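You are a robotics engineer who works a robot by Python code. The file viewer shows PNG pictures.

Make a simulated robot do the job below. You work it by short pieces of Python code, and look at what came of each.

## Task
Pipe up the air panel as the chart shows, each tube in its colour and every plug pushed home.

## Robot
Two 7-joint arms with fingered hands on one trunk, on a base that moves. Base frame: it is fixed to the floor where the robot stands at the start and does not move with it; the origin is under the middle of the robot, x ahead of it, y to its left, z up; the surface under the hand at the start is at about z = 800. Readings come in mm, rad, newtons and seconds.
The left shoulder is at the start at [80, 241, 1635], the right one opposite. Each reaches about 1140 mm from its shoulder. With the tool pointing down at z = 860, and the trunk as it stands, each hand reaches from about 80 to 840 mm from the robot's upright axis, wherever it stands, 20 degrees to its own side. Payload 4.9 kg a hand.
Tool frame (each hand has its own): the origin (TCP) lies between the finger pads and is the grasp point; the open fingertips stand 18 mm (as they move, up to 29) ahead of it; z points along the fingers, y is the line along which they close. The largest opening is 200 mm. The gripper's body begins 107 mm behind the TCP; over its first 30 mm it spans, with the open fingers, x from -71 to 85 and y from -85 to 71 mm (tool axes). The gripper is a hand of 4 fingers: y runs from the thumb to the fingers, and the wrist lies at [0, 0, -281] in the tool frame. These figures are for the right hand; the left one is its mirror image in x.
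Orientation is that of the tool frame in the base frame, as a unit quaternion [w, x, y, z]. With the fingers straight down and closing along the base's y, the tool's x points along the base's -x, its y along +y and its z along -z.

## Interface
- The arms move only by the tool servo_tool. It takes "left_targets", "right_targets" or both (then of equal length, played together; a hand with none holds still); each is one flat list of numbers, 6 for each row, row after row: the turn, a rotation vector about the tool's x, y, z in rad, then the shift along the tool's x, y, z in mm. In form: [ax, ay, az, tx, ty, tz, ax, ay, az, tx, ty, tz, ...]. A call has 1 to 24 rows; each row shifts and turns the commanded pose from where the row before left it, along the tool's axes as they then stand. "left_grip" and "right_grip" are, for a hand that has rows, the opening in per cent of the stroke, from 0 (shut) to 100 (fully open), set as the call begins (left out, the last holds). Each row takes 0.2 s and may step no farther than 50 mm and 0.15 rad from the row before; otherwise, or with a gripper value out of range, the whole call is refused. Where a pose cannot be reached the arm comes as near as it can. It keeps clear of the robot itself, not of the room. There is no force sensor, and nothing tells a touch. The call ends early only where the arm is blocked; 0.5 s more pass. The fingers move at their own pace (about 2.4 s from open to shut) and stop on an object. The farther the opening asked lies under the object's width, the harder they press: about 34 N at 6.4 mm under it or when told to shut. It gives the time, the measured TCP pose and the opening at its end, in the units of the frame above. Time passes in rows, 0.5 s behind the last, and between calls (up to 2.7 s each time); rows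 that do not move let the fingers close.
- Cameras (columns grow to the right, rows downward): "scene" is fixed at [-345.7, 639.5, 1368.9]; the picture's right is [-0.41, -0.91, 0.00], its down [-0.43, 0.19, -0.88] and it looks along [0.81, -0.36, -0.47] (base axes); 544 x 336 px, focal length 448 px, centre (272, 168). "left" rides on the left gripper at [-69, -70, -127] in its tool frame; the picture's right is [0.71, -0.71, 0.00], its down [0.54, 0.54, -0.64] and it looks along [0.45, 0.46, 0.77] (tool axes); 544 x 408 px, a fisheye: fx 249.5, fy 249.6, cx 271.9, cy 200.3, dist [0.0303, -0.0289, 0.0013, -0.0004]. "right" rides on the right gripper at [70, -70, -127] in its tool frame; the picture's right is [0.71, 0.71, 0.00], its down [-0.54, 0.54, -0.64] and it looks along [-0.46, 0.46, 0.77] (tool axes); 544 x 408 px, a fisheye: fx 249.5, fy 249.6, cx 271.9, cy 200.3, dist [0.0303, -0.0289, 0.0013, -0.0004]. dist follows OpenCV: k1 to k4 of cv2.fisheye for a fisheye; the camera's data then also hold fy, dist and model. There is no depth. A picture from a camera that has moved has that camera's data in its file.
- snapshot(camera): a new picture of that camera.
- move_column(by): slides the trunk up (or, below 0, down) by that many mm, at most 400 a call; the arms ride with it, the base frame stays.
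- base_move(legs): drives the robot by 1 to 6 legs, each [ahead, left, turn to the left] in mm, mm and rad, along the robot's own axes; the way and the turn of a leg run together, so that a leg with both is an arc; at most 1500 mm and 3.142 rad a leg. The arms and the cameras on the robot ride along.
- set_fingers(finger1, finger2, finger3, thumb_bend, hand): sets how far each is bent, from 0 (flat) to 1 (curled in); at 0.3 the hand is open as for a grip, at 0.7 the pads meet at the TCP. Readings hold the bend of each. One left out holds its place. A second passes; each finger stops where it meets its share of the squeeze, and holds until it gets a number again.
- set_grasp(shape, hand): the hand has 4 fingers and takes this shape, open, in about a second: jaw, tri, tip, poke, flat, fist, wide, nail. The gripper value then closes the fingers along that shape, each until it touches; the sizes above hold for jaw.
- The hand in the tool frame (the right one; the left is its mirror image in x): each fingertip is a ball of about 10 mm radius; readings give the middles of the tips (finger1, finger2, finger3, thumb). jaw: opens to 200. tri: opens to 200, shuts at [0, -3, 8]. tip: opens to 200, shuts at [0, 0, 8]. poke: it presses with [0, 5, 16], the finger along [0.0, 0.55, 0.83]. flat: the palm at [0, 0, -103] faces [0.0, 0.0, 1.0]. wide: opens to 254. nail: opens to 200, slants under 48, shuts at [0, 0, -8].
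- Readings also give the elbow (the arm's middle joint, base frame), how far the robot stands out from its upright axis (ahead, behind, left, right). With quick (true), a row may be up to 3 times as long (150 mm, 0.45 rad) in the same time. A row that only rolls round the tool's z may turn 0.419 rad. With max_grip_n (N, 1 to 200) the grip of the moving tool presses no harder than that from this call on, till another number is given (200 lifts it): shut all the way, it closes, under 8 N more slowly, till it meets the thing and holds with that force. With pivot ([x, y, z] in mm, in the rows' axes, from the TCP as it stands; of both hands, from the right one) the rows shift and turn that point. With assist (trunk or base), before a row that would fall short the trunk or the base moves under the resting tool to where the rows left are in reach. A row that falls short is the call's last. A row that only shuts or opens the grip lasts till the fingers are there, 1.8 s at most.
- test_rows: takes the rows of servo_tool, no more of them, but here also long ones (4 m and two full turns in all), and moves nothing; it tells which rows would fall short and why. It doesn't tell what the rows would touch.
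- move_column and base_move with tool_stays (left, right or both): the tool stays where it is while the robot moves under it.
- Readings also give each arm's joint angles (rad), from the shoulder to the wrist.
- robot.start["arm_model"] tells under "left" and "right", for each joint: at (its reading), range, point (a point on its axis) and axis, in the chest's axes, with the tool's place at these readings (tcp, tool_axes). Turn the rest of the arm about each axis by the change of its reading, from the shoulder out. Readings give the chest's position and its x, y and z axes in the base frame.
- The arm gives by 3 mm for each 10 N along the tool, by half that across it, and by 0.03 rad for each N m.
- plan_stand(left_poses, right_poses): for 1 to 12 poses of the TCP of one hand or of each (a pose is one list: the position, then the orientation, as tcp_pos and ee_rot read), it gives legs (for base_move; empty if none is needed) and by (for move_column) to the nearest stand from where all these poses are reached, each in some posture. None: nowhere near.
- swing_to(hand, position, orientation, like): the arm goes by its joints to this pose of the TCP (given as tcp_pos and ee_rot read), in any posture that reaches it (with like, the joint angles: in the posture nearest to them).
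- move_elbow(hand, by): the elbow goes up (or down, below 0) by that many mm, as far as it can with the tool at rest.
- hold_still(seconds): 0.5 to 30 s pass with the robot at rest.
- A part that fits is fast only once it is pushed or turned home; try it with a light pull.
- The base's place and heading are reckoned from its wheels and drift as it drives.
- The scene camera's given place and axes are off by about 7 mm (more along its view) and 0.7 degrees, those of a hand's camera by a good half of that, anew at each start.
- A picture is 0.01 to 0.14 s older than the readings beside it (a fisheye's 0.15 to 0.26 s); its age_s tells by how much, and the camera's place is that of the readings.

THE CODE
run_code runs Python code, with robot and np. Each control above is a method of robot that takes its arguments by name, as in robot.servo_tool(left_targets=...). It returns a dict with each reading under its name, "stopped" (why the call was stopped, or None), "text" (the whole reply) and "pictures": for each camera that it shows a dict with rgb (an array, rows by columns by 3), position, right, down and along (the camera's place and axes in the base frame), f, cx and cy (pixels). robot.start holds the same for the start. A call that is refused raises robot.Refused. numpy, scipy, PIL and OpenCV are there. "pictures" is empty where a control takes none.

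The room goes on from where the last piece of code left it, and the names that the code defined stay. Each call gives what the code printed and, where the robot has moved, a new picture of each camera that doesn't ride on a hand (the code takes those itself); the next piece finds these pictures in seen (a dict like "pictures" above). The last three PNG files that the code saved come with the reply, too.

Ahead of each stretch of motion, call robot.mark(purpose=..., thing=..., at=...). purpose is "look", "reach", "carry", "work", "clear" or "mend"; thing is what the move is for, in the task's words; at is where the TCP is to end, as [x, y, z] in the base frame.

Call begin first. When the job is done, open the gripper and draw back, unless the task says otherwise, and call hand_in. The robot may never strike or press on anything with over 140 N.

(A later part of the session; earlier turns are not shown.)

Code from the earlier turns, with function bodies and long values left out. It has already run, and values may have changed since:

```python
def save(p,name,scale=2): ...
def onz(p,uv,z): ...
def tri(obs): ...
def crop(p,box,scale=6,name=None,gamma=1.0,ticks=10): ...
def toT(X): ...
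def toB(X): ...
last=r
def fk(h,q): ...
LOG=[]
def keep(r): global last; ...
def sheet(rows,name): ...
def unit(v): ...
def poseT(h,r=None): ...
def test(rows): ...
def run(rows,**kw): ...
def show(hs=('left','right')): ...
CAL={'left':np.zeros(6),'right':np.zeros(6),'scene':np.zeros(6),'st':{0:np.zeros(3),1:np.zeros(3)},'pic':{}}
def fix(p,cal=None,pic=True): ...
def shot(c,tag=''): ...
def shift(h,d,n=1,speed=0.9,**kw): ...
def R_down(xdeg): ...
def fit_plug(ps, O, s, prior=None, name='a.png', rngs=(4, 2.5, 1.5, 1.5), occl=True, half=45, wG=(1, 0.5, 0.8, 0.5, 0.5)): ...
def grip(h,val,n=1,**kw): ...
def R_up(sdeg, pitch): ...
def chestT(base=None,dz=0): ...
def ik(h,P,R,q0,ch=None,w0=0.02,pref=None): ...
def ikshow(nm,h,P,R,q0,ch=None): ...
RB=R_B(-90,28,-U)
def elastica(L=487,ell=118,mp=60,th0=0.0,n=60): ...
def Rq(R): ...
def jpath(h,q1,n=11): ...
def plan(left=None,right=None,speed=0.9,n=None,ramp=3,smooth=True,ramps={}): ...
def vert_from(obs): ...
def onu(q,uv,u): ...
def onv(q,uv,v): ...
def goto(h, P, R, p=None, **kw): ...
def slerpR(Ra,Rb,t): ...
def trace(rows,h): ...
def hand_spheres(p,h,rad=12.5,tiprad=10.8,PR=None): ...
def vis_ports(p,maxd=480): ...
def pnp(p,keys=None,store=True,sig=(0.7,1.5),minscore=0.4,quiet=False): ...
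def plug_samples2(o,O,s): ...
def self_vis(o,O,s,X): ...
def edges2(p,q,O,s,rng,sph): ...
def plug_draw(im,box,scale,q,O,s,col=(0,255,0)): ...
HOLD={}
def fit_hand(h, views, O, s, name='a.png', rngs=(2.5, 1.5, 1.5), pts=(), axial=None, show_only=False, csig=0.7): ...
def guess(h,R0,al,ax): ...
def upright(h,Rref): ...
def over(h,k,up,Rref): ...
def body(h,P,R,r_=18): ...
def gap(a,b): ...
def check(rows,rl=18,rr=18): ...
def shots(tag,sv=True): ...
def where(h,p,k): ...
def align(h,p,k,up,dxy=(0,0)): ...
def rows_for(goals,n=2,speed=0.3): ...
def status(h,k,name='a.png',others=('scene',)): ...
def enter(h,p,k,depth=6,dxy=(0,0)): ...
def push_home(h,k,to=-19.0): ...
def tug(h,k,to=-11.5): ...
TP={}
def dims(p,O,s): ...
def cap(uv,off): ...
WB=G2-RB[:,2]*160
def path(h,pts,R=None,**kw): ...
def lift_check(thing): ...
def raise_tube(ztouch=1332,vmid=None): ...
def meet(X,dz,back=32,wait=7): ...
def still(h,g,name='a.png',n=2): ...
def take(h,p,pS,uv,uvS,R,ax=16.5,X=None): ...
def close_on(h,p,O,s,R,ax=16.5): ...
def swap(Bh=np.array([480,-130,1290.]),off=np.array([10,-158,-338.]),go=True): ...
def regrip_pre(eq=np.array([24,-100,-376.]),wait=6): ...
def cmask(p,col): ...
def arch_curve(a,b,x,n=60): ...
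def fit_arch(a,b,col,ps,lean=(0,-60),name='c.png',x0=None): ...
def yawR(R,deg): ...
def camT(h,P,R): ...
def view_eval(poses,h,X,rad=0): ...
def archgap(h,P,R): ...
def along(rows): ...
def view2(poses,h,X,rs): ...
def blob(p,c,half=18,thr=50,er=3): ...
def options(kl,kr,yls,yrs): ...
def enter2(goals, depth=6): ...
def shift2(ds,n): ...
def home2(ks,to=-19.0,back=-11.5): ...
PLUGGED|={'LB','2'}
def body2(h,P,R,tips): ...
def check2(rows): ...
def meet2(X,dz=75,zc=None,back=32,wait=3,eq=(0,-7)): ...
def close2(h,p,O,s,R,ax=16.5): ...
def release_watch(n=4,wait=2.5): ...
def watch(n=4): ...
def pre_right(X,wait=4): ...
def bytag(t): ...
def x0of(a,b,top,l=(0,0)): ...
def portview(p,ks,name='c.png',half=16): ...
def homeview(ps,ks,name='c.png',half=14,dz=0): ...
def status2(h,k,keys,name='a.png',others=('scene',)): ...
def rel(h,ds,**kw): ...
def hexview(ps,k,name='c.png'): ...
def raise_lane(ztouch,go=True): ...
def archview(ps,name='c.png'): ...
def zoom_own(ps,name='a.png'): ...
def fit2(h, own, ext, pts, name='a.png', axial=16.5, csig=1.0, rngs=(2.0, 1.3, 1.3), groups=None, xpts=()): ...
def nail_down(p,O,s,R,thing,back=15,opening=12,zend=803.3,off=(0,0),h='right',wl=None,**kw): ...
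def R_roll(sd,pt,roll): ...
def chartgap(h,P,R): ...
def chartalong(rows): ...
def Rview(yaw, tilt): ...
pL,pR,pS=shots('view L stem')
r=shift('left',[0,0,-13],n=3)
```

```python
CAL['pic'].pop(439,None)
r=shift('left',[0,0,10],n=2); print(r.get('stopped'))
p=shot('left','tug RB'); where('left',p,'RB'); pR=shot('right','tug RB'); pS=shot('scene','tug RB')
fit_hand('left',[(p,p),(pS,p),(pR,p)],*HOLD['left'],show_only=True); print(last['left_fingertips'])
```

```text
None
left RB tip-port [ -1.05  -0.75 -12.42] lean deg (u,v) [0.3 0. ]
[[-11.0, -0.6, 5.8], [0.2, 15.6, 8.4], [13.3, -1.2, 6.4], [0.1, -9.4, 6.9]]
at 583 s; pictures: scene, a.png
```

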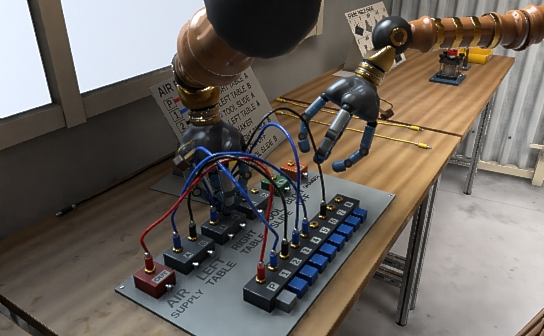

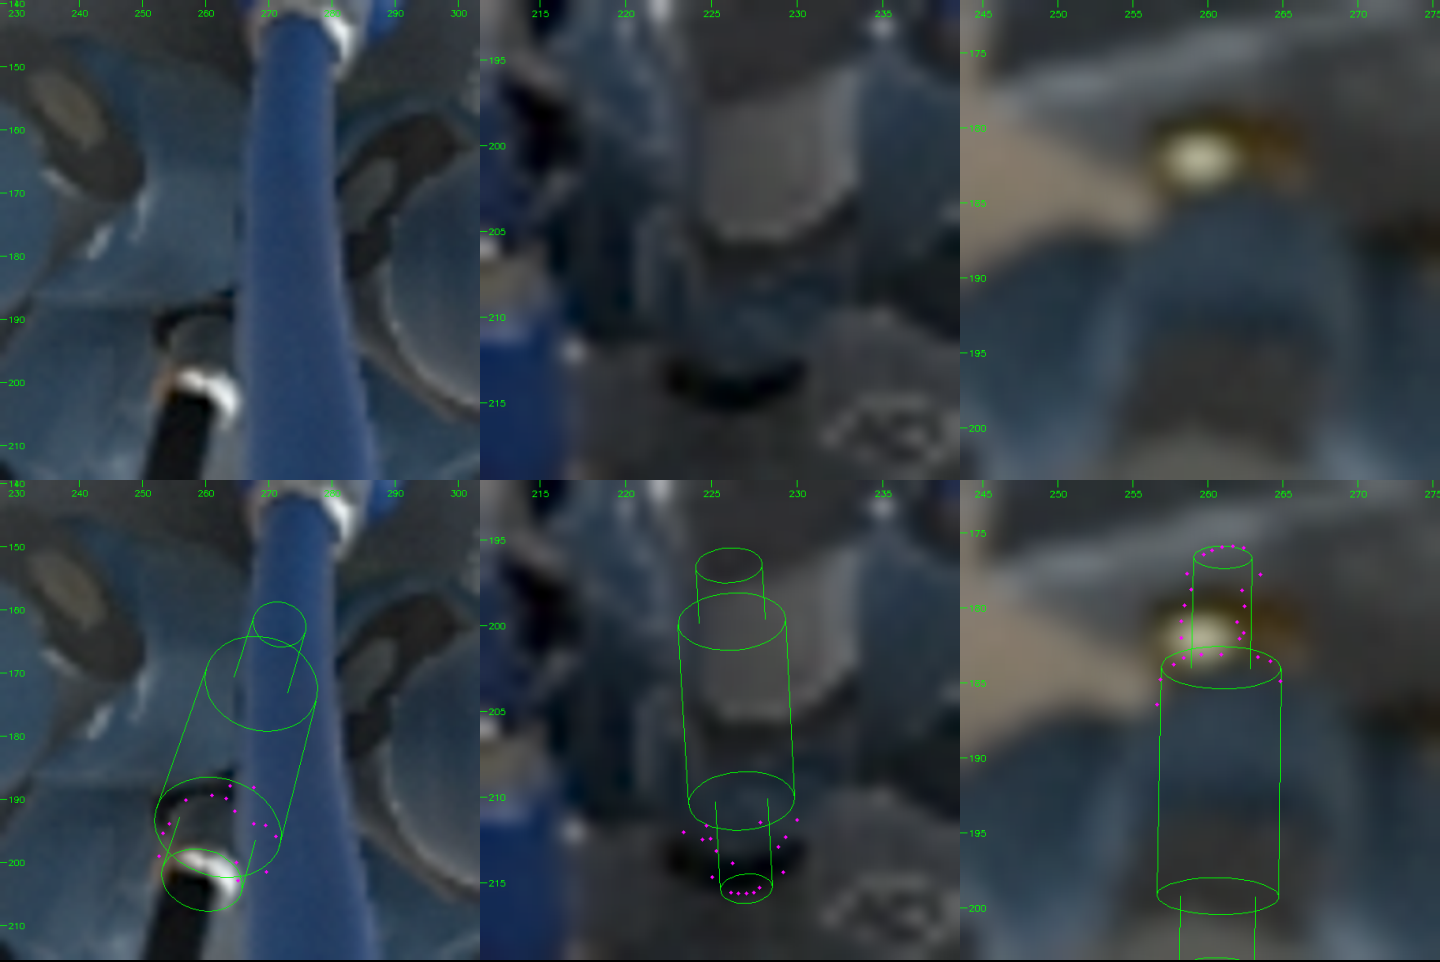

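```python
PLUGGED.add('RB')
qn=np.array(last['right_joint angles']); c,C=chestT()
for p in LOG:
    if p['cam']=='right' and p['tag'] in('nail down','sway') and p['id']<330: print(p['id'],p['tag'],poseT('right',p['r'])[0].round(),p['r']['right_joint angles'])
Pt=np.array([341,-517,900.])
for q0 in ([1.2,0.7,-1.8,1.55,1.15,-1.15,-1.95],[1.0,0.5,-1.2,1.8,0.5,-1.4,-1.0]):
    q=ikshow('ye1','right',Pt,R_down(180),q0)
    for t in np.linspace(0,1,9):
        p_,r_,pts,_=fk('right',qn+(q-qn)*t); print('  ',(C@p_+c).round(),(C@r_)[:,2].round(2),(C@pts[3]+c).round())
```

```text
26 nail down [ 338. -354.  804.] [1.525, 0.813, -2.419, 1.7, 0.564, -1.103, -0.806]
96 nail down [ 364. -417.  804.] [1.583, 0.822, -2.33, 1.627, 0.634, -1.084, -0.963]
151 nail down [ 356. -450.  812.] [1.569, 0.895, -2.354, 1.63, 0.675, -1.044, -0.962]
211 nail down [ 287. -331.  804.] [1.464, 0.883, -2.564, 1.777, 0.508, -1.047, -2.208]
230 sway [ 492. -288.  964.] [1.403, 0.806, -1.927, 1.679, 1.216, -1.182, -1.986]
233 sway [ 492. -288.  964.] [1.403, 0.806, -1.927, 1.679, 1.216, -1.182, -1.986]
236 sway [ 492. -288.  964.] [1.403, 0.806, -1.927, 1.679, 1.216, -1.182, -1.986]
239 sway [ 492. -288.  964.] [1.403, 0.806, -1.927, 1.679, 1.216, -1.182, -1.986]
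302 nail down [ 311. -557.  804.] [0.408, -0.136, 0.316, 1.555, 0.049, -1.415, -2.288]
312 sway [ 490. -289.  961.] [-1.662, -0.644, 1.321, 1.679, 1.087, -1.351, -2.063]
315 sway [ 490. -289.  961.] [-1.662, -0.644, 1.321, 1.679, 1.087, -1.351, -2.063]
318 sway [ 490. -289.  961.] [-1.662, -0.644, 1.321, 1.679, 1.087, -1.351, -2.063]
321 sway [ 490. -289.  961.] [-1.662, -0.644, 1.321, 1.679, 1.087, -1.351, -2.063]
ye1 [ 1.86  0.9  -2.21  1.81  0.72 -1.26 -1.24] err 0.0 elb [ -31. -617. 1335.]
   [435. -73. 938.] [ 0.28  0.47 -0.84] [  38. -466. 1222.]
   [387.  41. 955.] [ 0.21  0.61 -0.76] [  -4. -378. 1195.]
   [ 427.  137. 1035.] [ 0.23  0.73 -0.65] [  18. -298. 1185.]
   [ 513.  167. 1128.] [ 0.31  0.77 -0.56] [  84. -262. 1189.]
   [ 601.  125. 1188.] [ 0.39  0.74 -0.55] [ 158. -286. 1204.]
   [ 661.   19. 1184.] [ 0.46  0.62 -0.64] [ 202. -364. 1226.]
   [ 665. -147. 1115.] [ 0.45  0.41 -0.79] [ 189. -471. 1256.]
   [ 570. -348. 1005.] [ 0.31  0.17 -0.94] [ 107. -568. 1292.]
   [ 341. -517.  900.] [-0.  0. -1.] [ -31. -617. 1335.]
ye1 [ 1.18 -0.18 -0.46  1.81 -0.08 -1.65 -2.3 ] err 0.0 elb [  30. -242. 1187.]
   [435. -73. 938.] [ 0.28  0.47 -0.84] [  38. -466. 1222.]
   [ 422. -138.  907.] [ 0.28  0.37 -0.89] [ -16. -440. 1214.]
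   [ 409. -188.  886.] [ 0.26  0.29 -0.92] [ -54. -400. 1207.]
   [ 400. -230.  874.] [ 0.24  0.22 -0.95] [ -72. -353. 1201.]
   [ 397. -273.  870.] [ 0.21  0.16 -0.96] [ -71. -309. 1197.]
   [ 397. -321.  872.] [ 0.17  0.11 -0.98] [ -55. -272. 1193.]
   [ 392. -380.  878.] [ 0.13  0.07 -0.99] [ -29. -247. 1190.]
   [ 375. -446.  888.] [ 0.07  0.03 -1.  ] [   2. -238. 1189.]
   [ 341. -517.  900.] [-0.  0. -1.] [  30. -242. 1187.]
at 583 s; pictures: none, as the robot has not moved
```

```python
P0,R0=poseT('left'); P1,R1=poseT('right')
Pn=np.array([341,-517,868.])
wl=[(P0+[0,0,30],R0),(P0+[8,3,60],R0),(np.array([615,128,1000.]),R0),(np.array([625,120,1075.]),slerpR(R0,RB,0.3)),(np.array([610,90,1130.]),RB)]
wr=[(np.array([425,-150,950.]),R1),(np.array([375,-380,940.]),slerpR(R1,R_down(180),0.7)),(Pn,R_down(180))]
rows=plan(left=wl,right=wr,speed=0.8,ramp=3); check(rows,31,31); along(rows); chartalong(rows); test(rows)
```

```text
dist [241, 281, 362, 428, 487, 542, 596, 649, 695, 713] gap [124, 172, 258, 326, 380, 431, 479, 516, 548, 558]
left arch gap [-26, -8, 18, 42, 65, 83, 88, 90, 91, 91]
right arch gap [146, 186, 240, 293, 347, 401, 454, 497, 532, 546]
left chart gap [84, 100, 94, 105, 115, 123, 133, 143, 153, 158]
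right chart gap [241, 257, 274, 289, 304, 319, 333, 346, 362, 370]
19 rows; every row is in reach
left fingertips at the last pose, as now bent (base frame): [[463.0, 392.0, 1129.0], [482.0, 400.0, 1129.0], [470.0, 415.0, 1120.0], [459.0, 403.0, 1122.0]]
right fingertips at the last pose, as now bent (base frame): [[535.0, -272.0, 860.0], [546.0, -220.0, 860.0], [599.0, -231.0, 860.0], [587.0, -284.0, 860.0]]
at 583 s; pictures: scene
```

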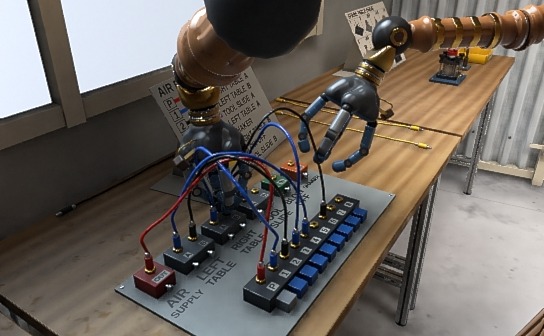

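```python
robot.mark(purpose="clear",thing="plug in RIGHT TABLE B",at=toB([610,90,1130]).round().tolist())
grip('left',21)
robot.mark(purpose="reach",thing="yellow tube for port 7",at=toB(Pn).round().tolist())
r=run(rows); print(r.get('stopped')); keep(robot.hold_still(seconds=0.5)); show()
pL,pR,pS=shots('clear bk2')
```

```text
None
left [ 609.8   90.9 1131.3] z [-0.004 -0.467 -0.884] x [ 0.709  0.622 -0.332] q [0.901, 0.719, -1.307, 1.688, 1.129, -1.569, -0.194] elb [ 244.  408. 1306.] [0.62, 0.62, 0.62, 0.62] [[-30.1, -0.3, 8.2], [-0.2, 31.2, 7.6], [30.5, -0.5, 8.2], [-0.1, -30.6, 7.1]]
right [ 342.8 -518.6  867.1] z [-0.005  0.004 -1.   ] x [-1.    -0.009  0.005] q [-1.325, -0.892, 0.901, 1.731, 0.721, -1.185, -1.237] elb [ -17. -618. 1336.] [0.59, 0.59, 0.59, 0.59] [[37.4, 0.0, 7.8], [0.9, 38.3, 7.2], [-37.8, -1.1, 8.3], [0.0, -37.8, 8.2]]
t 590.8 base [-49.8 -48.4] 0.0108 chest z 1634.1
at 591 s; pictures: scene, left.png, right.png, scene.png
```

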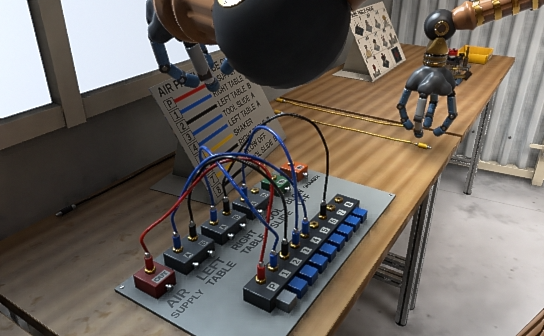

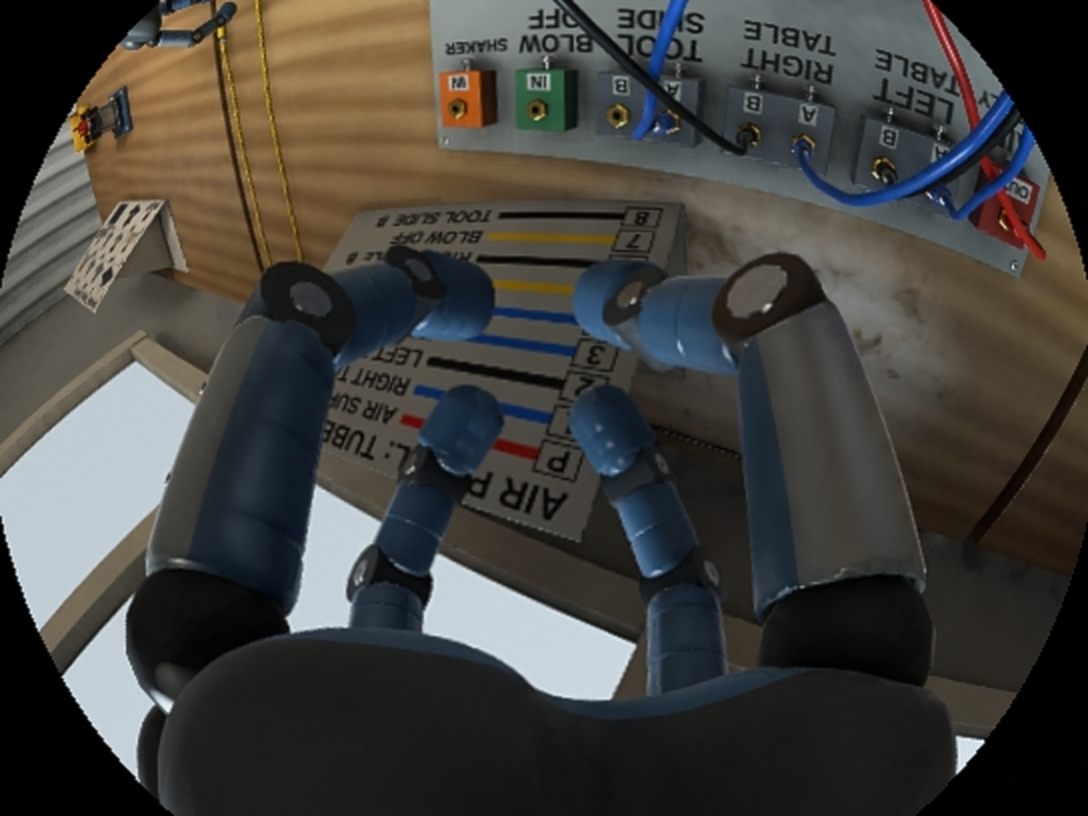

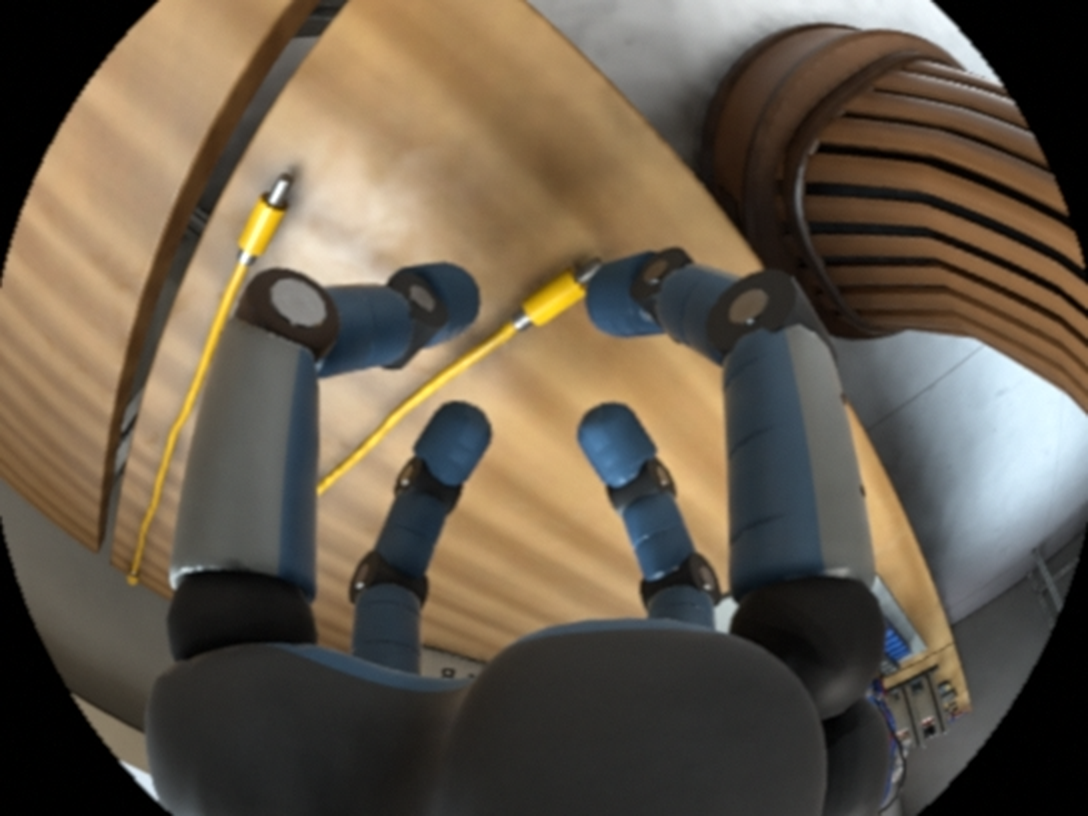

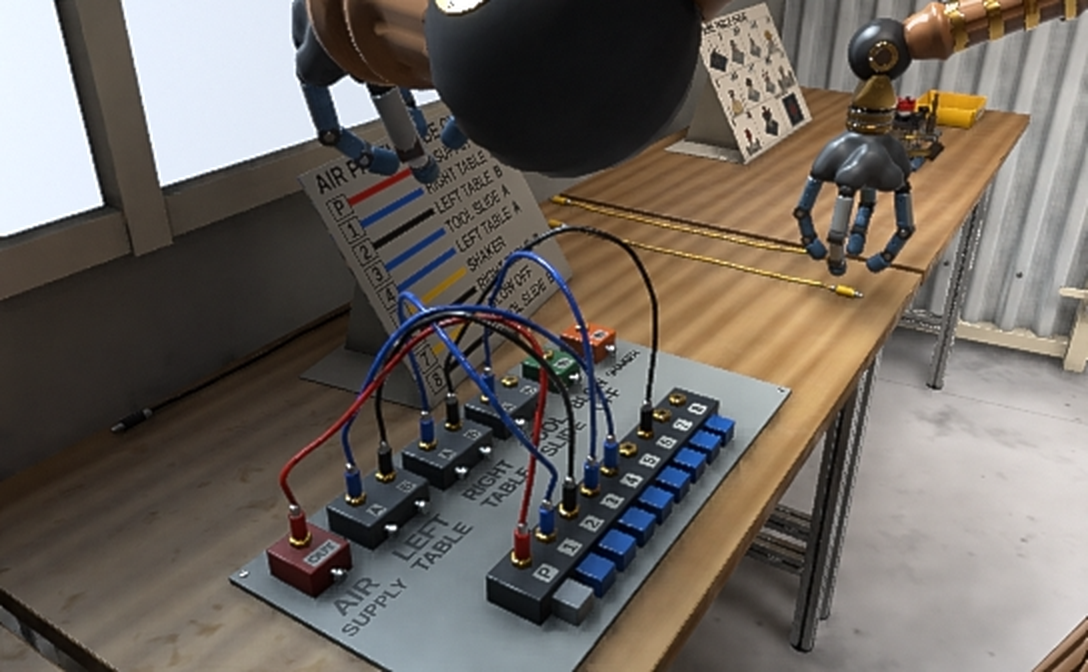

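```python
homeview([pS],['6','RB'],name='c.png')
ontable=lambda O,s: np.r_[(O[2]-807.25)/0.15,s[2]/0.01]
TP['ye1']=fit_plug([pR],*TP['ye1'],ontable)
X=toT(onz(fix(pR),(134.5,104),807.25)) if True else None; print(X)
```

```text
plug O [ 324.09 -515.59  807.26] s [-0.996  0.087 -0.001] sd [0.26 0.16 0.15] [0.7 0.5] n [35] cost 5.7
[ 387.074264   -631.01773219  807.25      ]
at 591 s; pictures: c.png, a.png
```

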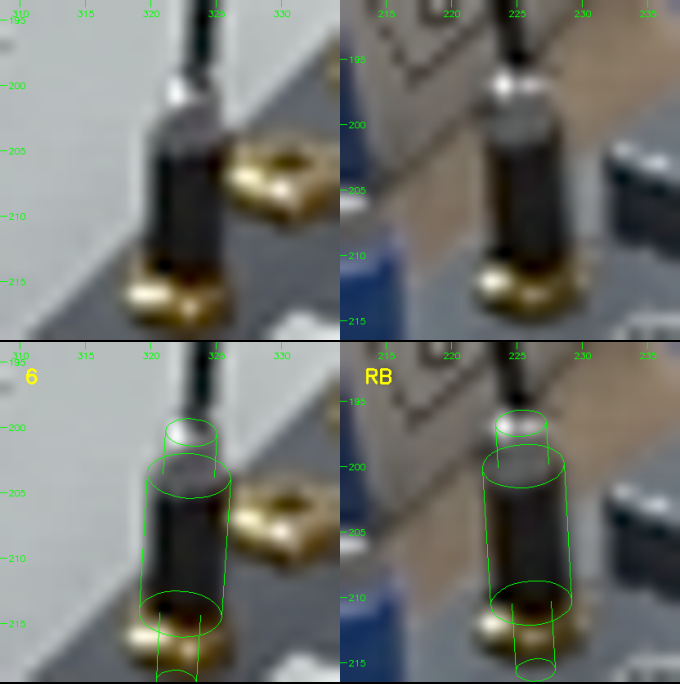

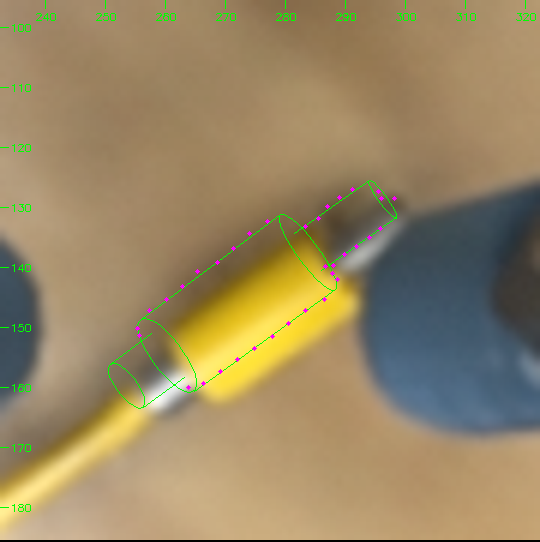

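```python
q=fix(pR); Xc=toT(onz(q,(276.3,149.0),807.25)); Xa=toT(onz(q,(259.5,160.5),807.25)); Xb=toT(onz(q,(296.5,134.0),807.25)); s=unit(Xb-Xa); print(Xc,s)
TP['ye1']=fit_plug([pR],Xc+13*s,s,ontable,rngs=(1.5,1.2,1.2))
Xa=toT(onz(q,(122.5,128.5),807.25)); Xb=toT(onz(q,(143,88),807.25)); Xc=toT(onz(q,(130.5,113.5),807.25)); s=unit(Xb-Xa); print(Xc,s)
TP['ye2']=fit_plug([pR],Xc+13*s,s,ontable,rngs=(1.5,1.2,1.2),name='b.png')
```

```text
[ 336.26916449 -512.06778987  807.25      ] [-0.99599048  0.0894593   0.        ]
plug O [ 323.53 -510.7   807.24] s [-0.994  0.105  0.   ] sd [0.2  0.19 0.15] [0.8 0.5] n [32] cost 5.3
[ 397.2442984  -629.69708824  807.25      ] [-0.99803982 -0.06258201  0.        ]
plug O [ 383.03 -630.6   807.25] s [-0.999 -0.04   0.   ] sd [0.2  0.14 0.15] [0.5 0.6] n [38] cost 1.3
at 591 s; pictures: a.png, b.png
```

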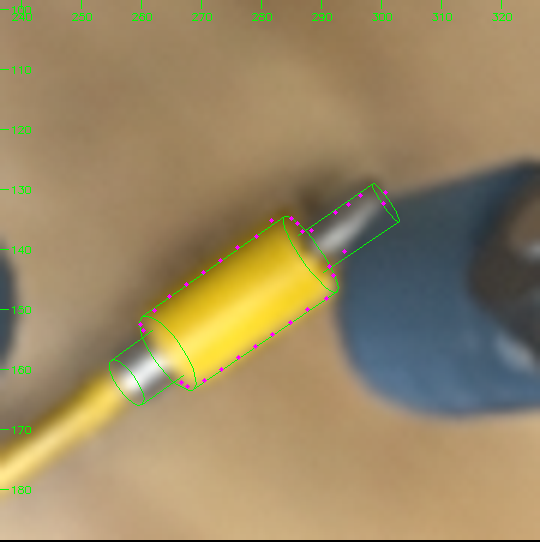

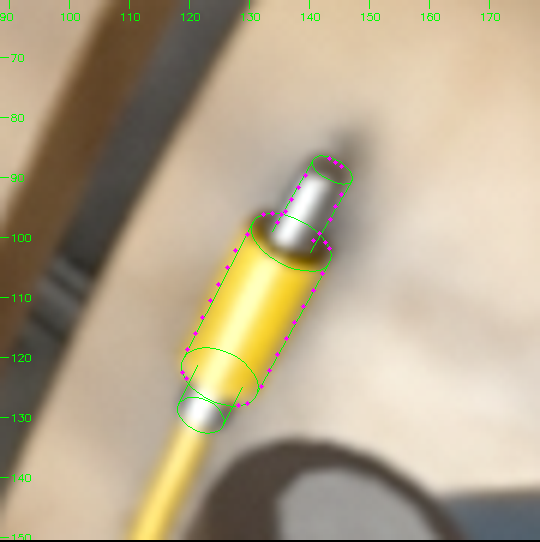

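```python
O,s=TP['ye1']; az=np.degrees(np.arctan2(s[1],s[0])); print(az)
print([toT(onz(fix(pS),uv,807.25)).round() for uv in((275,111.5),(277,99.5))])
wl=[(np.array([585,-30,1135.]),RB),(np.array([525,-150,1095.]),RB),(WB,RB)]
p=nail_down(pR,O,s,R_down(az),"yellow tube's plug",back=15,opening=12,zend=803.3,wl=wl); show()
```

```text
173.94950755217832
[array([ 847., -510.,  807.]), array([ 908., -618.,  807.])]
[[196.0, -494.4, 816.3], [340.6, -487.8, 813.1], [485.0, -527.0, 818.5], [336.0, -532.1, 812.7]] [ 339.  -510.2  805.2] [ 338.4 -512.3  807.2] 23.9
left [ 484.8 -200.1 1046.1] z [ 0.002 -0.47  -0.882] x [ 0.704  0.627 -0.333] q [0.51, 0.525, -1.442, 1.719, 0.784, -1.344, 0.232] elb [ 243.  274. 1250.] [0.62, 0.62, 0.62, 0.62] [[-30.1, -0.3, 8.2], [-0.2, 31.2, 7.6], [30.5, -0.5, 8.2], [-0.1, -30.6, 7.1]]
right [ 338.6 -509.8  804.9] z [ 0.002 -0.001 -1.   ] x [-0.994  0.109 -0.002] q [-1.318, -0.787, 0.883, 1.576, 0.656, -1.105, -1.178] elb [ -12. -582. 1302.] [0.0, 0.71, 0.0, 0.6] [[143.8, 0.1, -11.3], [0.8, 22.4, -8.0], [-147.0, -0.7, -13.2], [0.5, -22.1, -7.5]]
t 595.4 base [-49.8 -48.4] 0.0108 chest z 1634.4
at 595 s; pictures: scene, b.png
```

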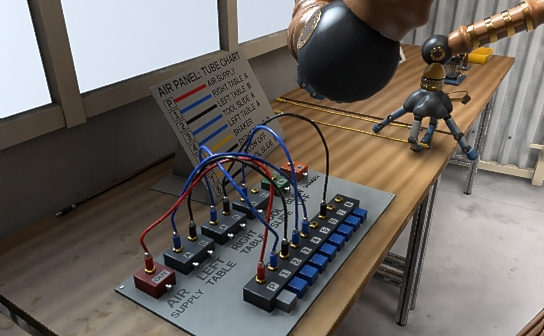

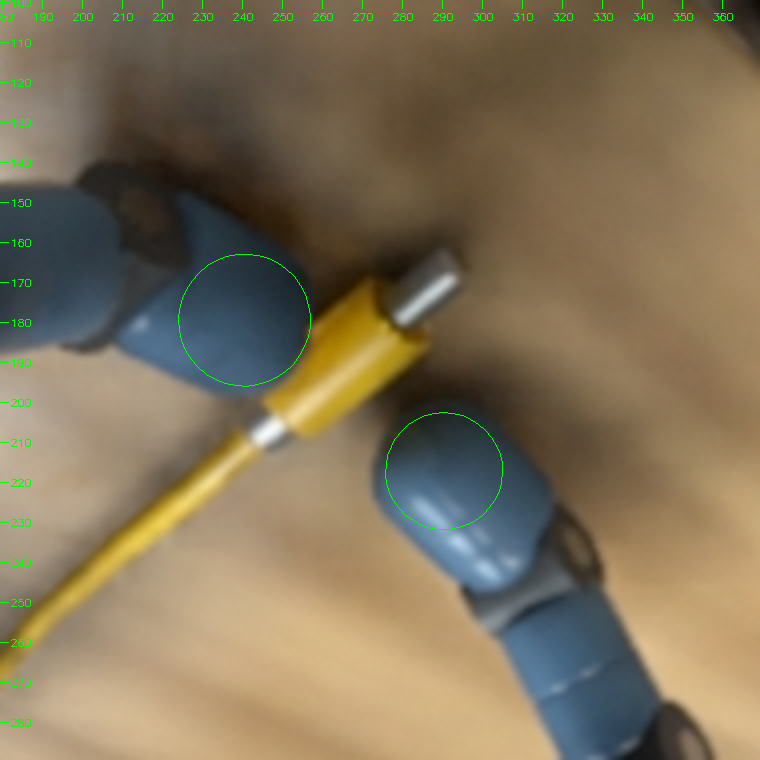

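```python
r=grip('right',0,max_grip_n=5); print(last['right_gripper_width'],last['right_fingertips'])
w=lift_check("yellow tube for port 7")
```

```text
8.0 [[134.8, -0.1, -5.2], [-0.3, 14.4, -8.6], [-139.2, 0.3, -8.2], [0.0, -12.9, -7.6]]
width 7.8 [[120.8, -0.6, 4.1], [-0.3, 14.4, -8.6], [-121.7, -0.1, 4.4], [0.0, -12.9, -7.6]]
at 598 s; pictures: scene, a.png
```

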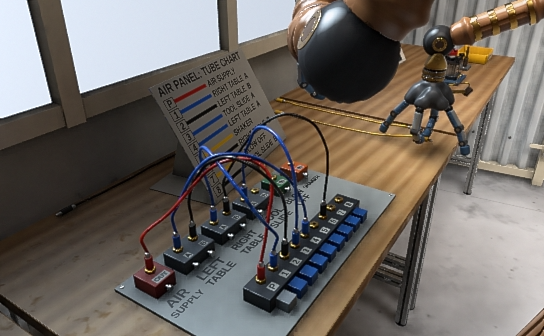

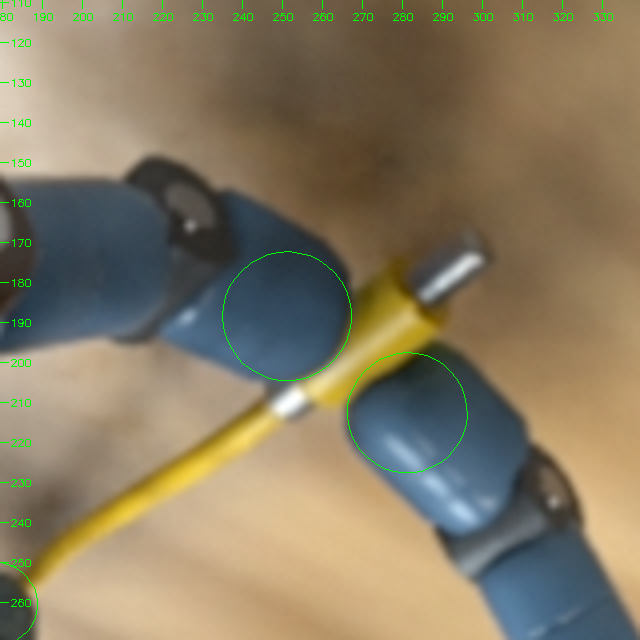

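```python
rows=raise_lane(1321)
for p in LOG:
    if p['tag'].startswith('lifted') and p['cam']=='right': print(p['id'],p['tag'],poseT('right',p['r'])[0].round(),p['r']['right_joint angles'],p['r']['right_gripper_width'])
```

```text
gap [237, 217, 210, 215, 221, 238, 274, 296, 219, 130, 96]
21 rows; every row is in reach
right fingertips at the last pose, as now bent (base frame): [[545.0, 31.0, 1439.0], [579.0, 11.0, 1323.0], [576.0, -9.0, 1202.0], [557.0, -6.0, 1323.0]]
32 lifted [ 479. -301. 1328.] [1.445, 0.813, -1.422, 1.772, 2.147, -1.628, 0.236] 5.6
100 lifted [ 481. -292. 1333.] [1.501, 0.761, -1.436, 1.813, 2.136, -1.569, 0.271] 6.9
157 lifted bk1 [ 479. -295. 1315.] [1.511, 0.775, -1.48, 1.78, 2.147, -1.559, 0.223] 6.8
217 lifted blf [ 478. -295. 1320.] [1.504, 1.047, -1.712, 1.794, 2.384, -1.33, 0.033] 7.7
280 lifted off [377. -11. 931.] [0.431, -0.222, -0.904, 1.85, -0.117, -1.58, -1.307] 43.7
305 lifted bl2 [ 480. -296. 1325.] [-1.63, -0.771, 1.677, 1.794, 2.15, -1.564, 0.232] 6.2
362 lifted bk2 [ 479. -295. 1327.] [-1.621, -0.827, 1.627, 1.803, 2.183, -1.51, 0.211] 0.0
374 lifted bk2 [ 482. -291. 1320.] [-1.632, -0.777, 1.665, 1.796, 2.14, -1.548, 0.234] 8.9
at 598 s; pictures: scene
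```

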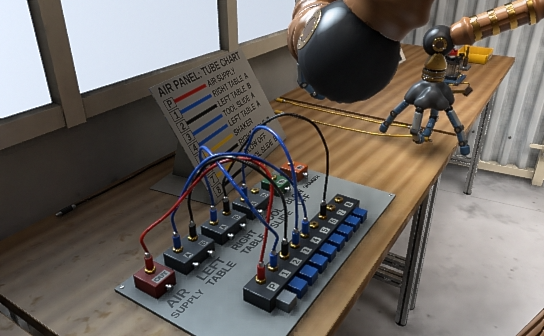

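```python
r=run(rows,max_grip_n=8); print(r.get('stopped'),last['right_gripper_width']); keep(robot.hold_still(seconds=1.0)); show()
pL,pR,pS=shots('lifted ye1',sv=False)
sheet([[crop(pL,(230,30,330,130),6,None,0.8),crop(pS,(310,110,385,185),8,None,0.8)]],'a.png'); save(pL,'left.png')
```

```text
None 7.2
left [ 484.7 -199.9 1046.3] z [ 0.002 -0.47  -0.882] x [ 0.704  0.627 -0.333] q [0.511, 0.524, -1.442, 1.724, 0.782, -1.346, 0.234] elb [ 243.  274. 1250.] [0.62, 0.62, 0.62, 0.62] [[-30.1, -0.3, 8.2], [-0.2, 31.2, 7.6], [30.5, -0.5, 8.2], [-0.1, -30.6, 7.1]]
right [ 480.5 -295.5 1321.8] z [-0.08   0.974 -0.211] x [-0.014  0.21   0.978] q [-1.632, -0.737, 1.707, 1.794, 2.115, -1.588, 0.258] elb [  94. -587. 1306.] [0.27, 0.74, 0.26, 0.63] [[115.1, -0.1, 6.0], [-0.2, 13.2, -8.1], [-115.1, -0.2, 5.6], [0.0, -12.9, -7.6]]
t 603.7 base [-49.8 -48.4] 0.0108 chest z 1634.9
at 604 s; pictures: scene, a.png, left.png
```

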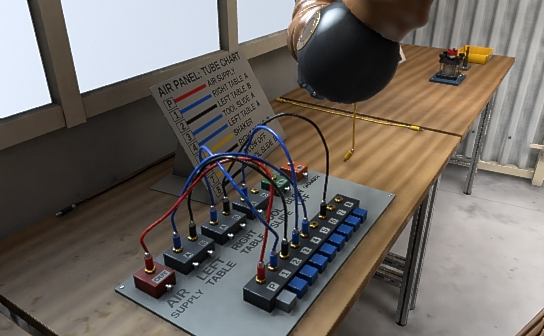

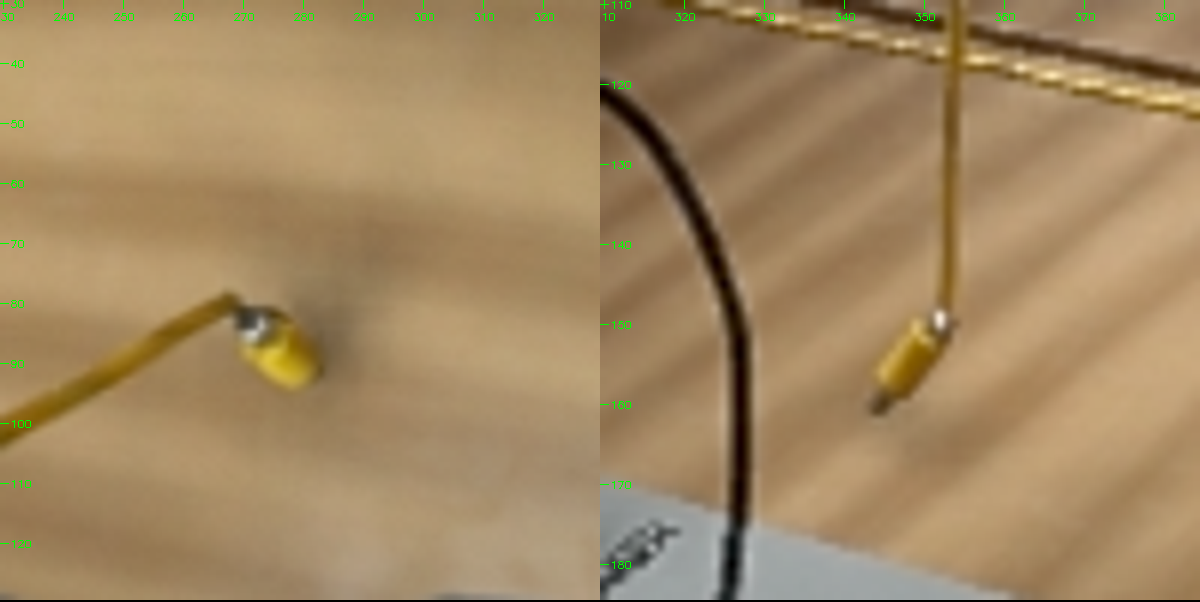

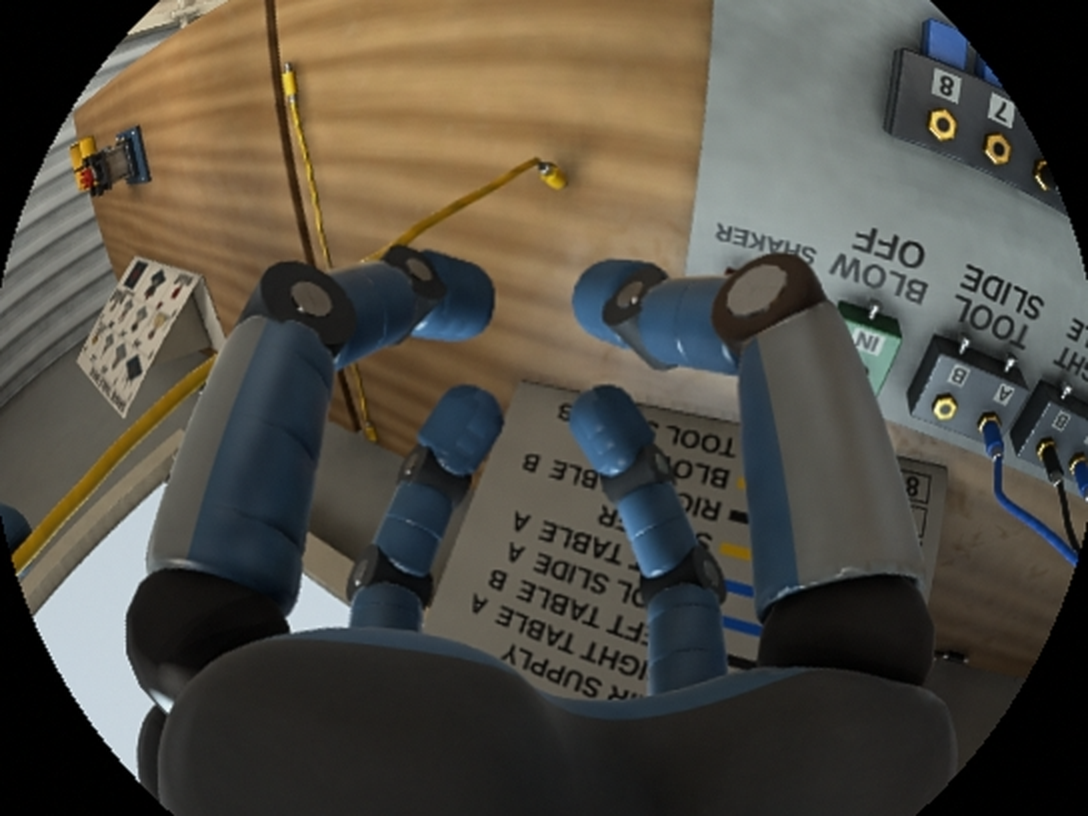

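```python
Xf,e=tri([(fix(pL),(271.0,83.0)),(fix(pS),(352.0,149.6))]); print(toT(Xf).round(1),e)
Xc,e=tri([(fix(pL),(276.7,88.3)),(fix(pS),(347.8,154.8))]); print(toT(Xc).round(1),e)
print(toT(onz(fix(pS),(344,160.5),803)).round(1))
```

```text
[ 470.3 -306.6  841.9] [array([-0.4, -1.4]), array([-0.8, -0.1])]
[ 482.  -307.2  823. ] [array([-0.4, -1.7]), array([-1. , -0.2])]
[ 488.8 -307.1  803. ]
at 604 s; pictures: none, as the robot has not moved
```

```python
g=meet2(np.array([481,-304,817.])); pL,pS=still('left',g); show()
```

```text
left [ 480.1 -287.5  929.3] z [-0.005 -0.471 -0.882] x [ 0.711  0.619 -0.334] q [0.171, 0.539, -1.349, 1.325, 0.789, -1.042, 0.204] elb [ 267.  196. 1253.] [0.57, 0.57, 0.57, 0.57] [[-41.0, 0.5, 8.3], [-0.4, 41.0, 8.8], [40.9, 0.4, 8.3], [-0.9, -42.0, 7.7]]
right [ 480.  -297.1 1395.2] z [-0.08   0.975 -0.206] x [-0.02   0.205  0.979] q [-1.667, -0.806, 1.796, 1.881, 2.196, -1.555, 0.38] elb [ 103. -610. 1331.] [0.27, 0.74, 0.26, 0.63] [[115.1, -0.1, 6.0], [-0.2, 13.2, -8.1], [-115.1, -0.2, 5.6], [0.0, -12.9, -7.6]]
t 610.8 base [-49.8 -48.4] 0.0108 chest z 1635.2
at 611 s; pictures: scene, a.png
```

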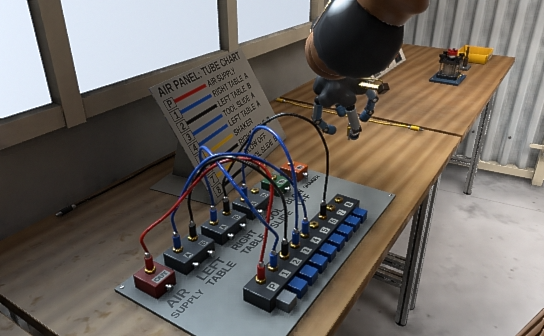

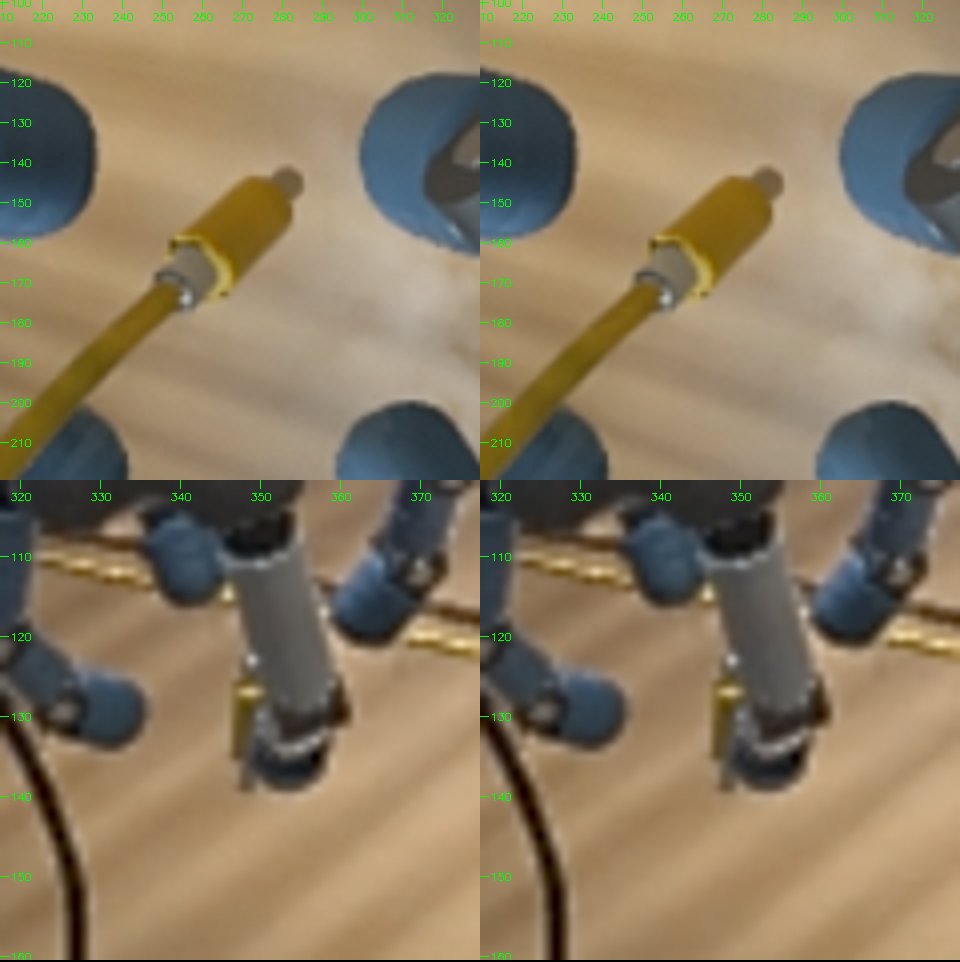

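```python
O,s=take('left',pL,pS,(266.7,158.3),(348.8,130.5),RB)
```

```text
tri [ 481.  -305.9  894.8] [array([-0.1,  0.9]), array([0.2, 0.2])]
plug O [ 479.84 -304.97  882.3 ] s [ 0.007 -0.029 -1.   ] sd [0.4  0.36 0.65] [1.1 0.7] n [32, 25] cost 8.3
at 611 s; pictures: a.png
```

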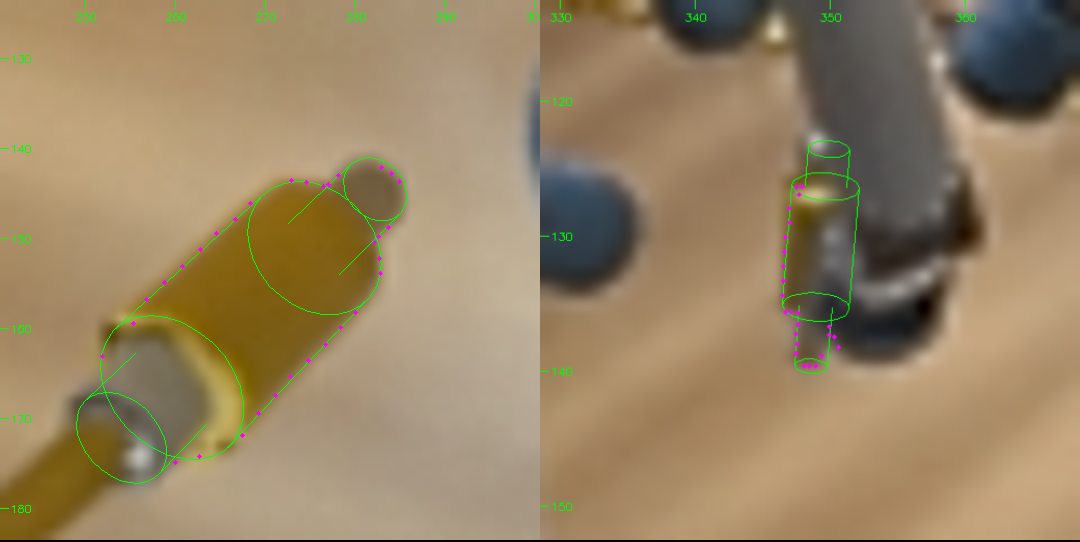

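```python
p=close2('left',pL,O,s,RB); zoom_own([(p,(235,155,295,220))],'a.png')
```

```text
left width 10.3 [[-12.1, 0.0, 6.8], [0.5, 14.4, 7.0], [15.1, -0.1, 7.7], [-0.4, -12.9, 6.9]]
at 614 s; pictures: scene, b.png, a.png
```

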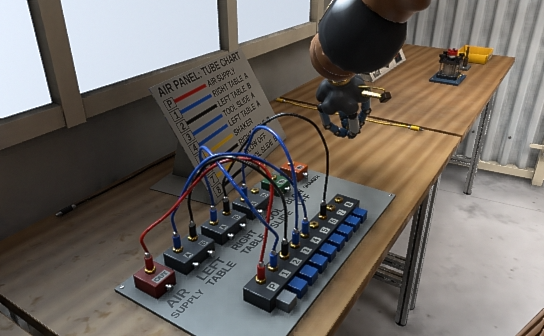

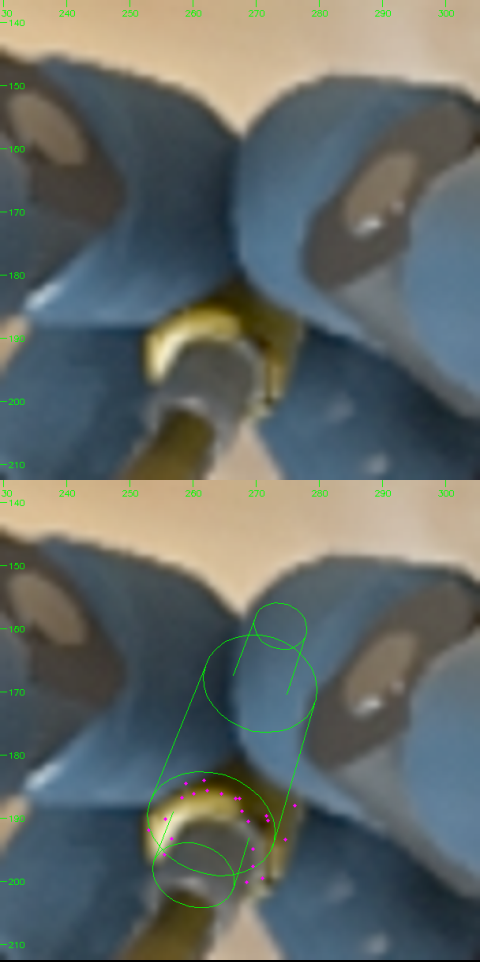

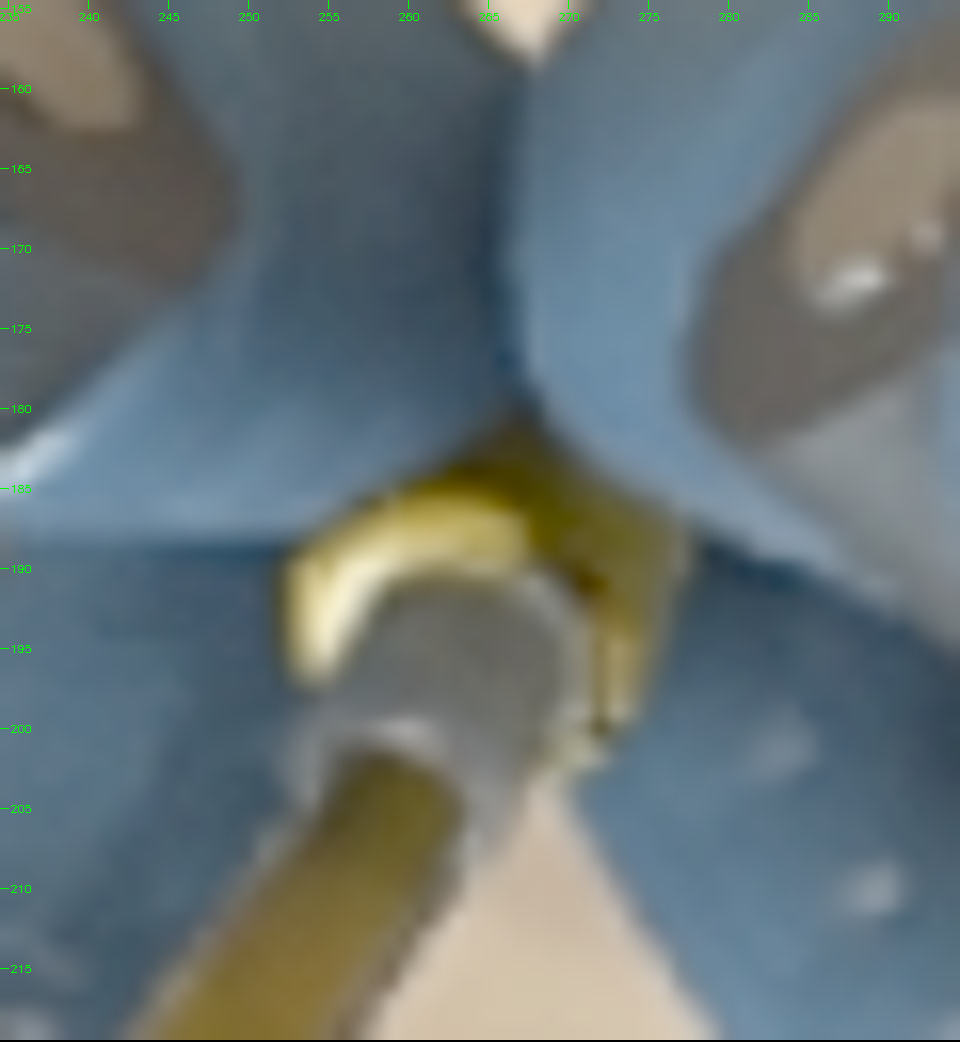

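```python
rows,PA1=swap(Bh=np.array([450,-155,1290.])); along(rows); print(PA1)
qm=[-1.662,-0.644,1.321,1.679,1.087,-1.351,-2.063]
```

```text
dist [484, 451, 412, 374, 322, 283, 286, 317, 332, 356, 373] gap [160, 191, 230, 235, 210, 196, 191, 215, 212, 215, 216]
21 rows; every row is in reach
left fingertips at the last pose, as now bent (base frame): [[462.0, 99.0, 1289.0], [479.0, 109.0, 1289.0], [470.0, 123.0, 1279.0], [453.0, 112.0, 1281.0]]
right fingertips at the last pose, as now bent (base frame): [[525.0, -121.0, 910.0], [546.0, -20.0, 965.0], [584.0, 88.0, 986.0], [570.0, -24.0, 956.0]]
left arch gap [245, 239, 235, 235, 241, 252, 265, 282, 305, 327, 335]
right arch gap [527, 566, 606, 618, 600, 575, 554, 531, 464, 384, 350]
[ 460. -313.  952.]
at 614 s; pictures: scene
```

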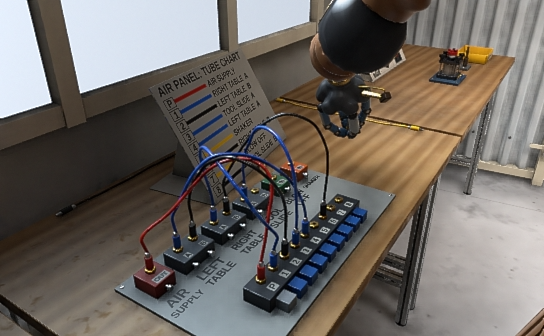

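```python
robot.mark(purpose="carry",thing="yellow tube, turned end for end",at=toB(PA1).round().tolist())
r=run(rows); print(r.get('stopped'),last['right_gripper_width'],last['left_gripper_width']); show()
W=release_watch(n=2)
```

```text
None 5.6 10.3
left [ 451.1 -152.9 1289.6] z [ 0.001 -0.467 -0.884] x [ 0.707  0.626 -0.33 ] q [0.459, 0.721, -1.204, 2.154, 1.026, -1.754, 0.552] elb [ 317.  301. 1313.] [0.7, 0.69, 0.68, 0.68] [[-12.1, 0.0, 6.8], [0.5, 14.4, 7.0], [15.1, -0.1, 7.7], [-0.4, -12.9, 6.9]]
right [ 458.7 -314.5  951.3] z [-0.002  0.47  -0.883] x [-0.708 -0.624 -0.33 ] q [-1.527, -0.648, 1.241, 1.707, 1.086, -1.347, -2.119] elb [  61. -546. 1270.] [0.27, 0.73, 0.26, 0.63] [[115.1, -0.1, 6.0], [-0.2, 12.7, -7.1], [-115.1, -0.2, 5.6], [0.0, -12.9, -7.6]]
t 619.0 base [-49.8 -48.4] 0.0108 chest z 1634.1
at 627 s; pictures: scene, a.png
```

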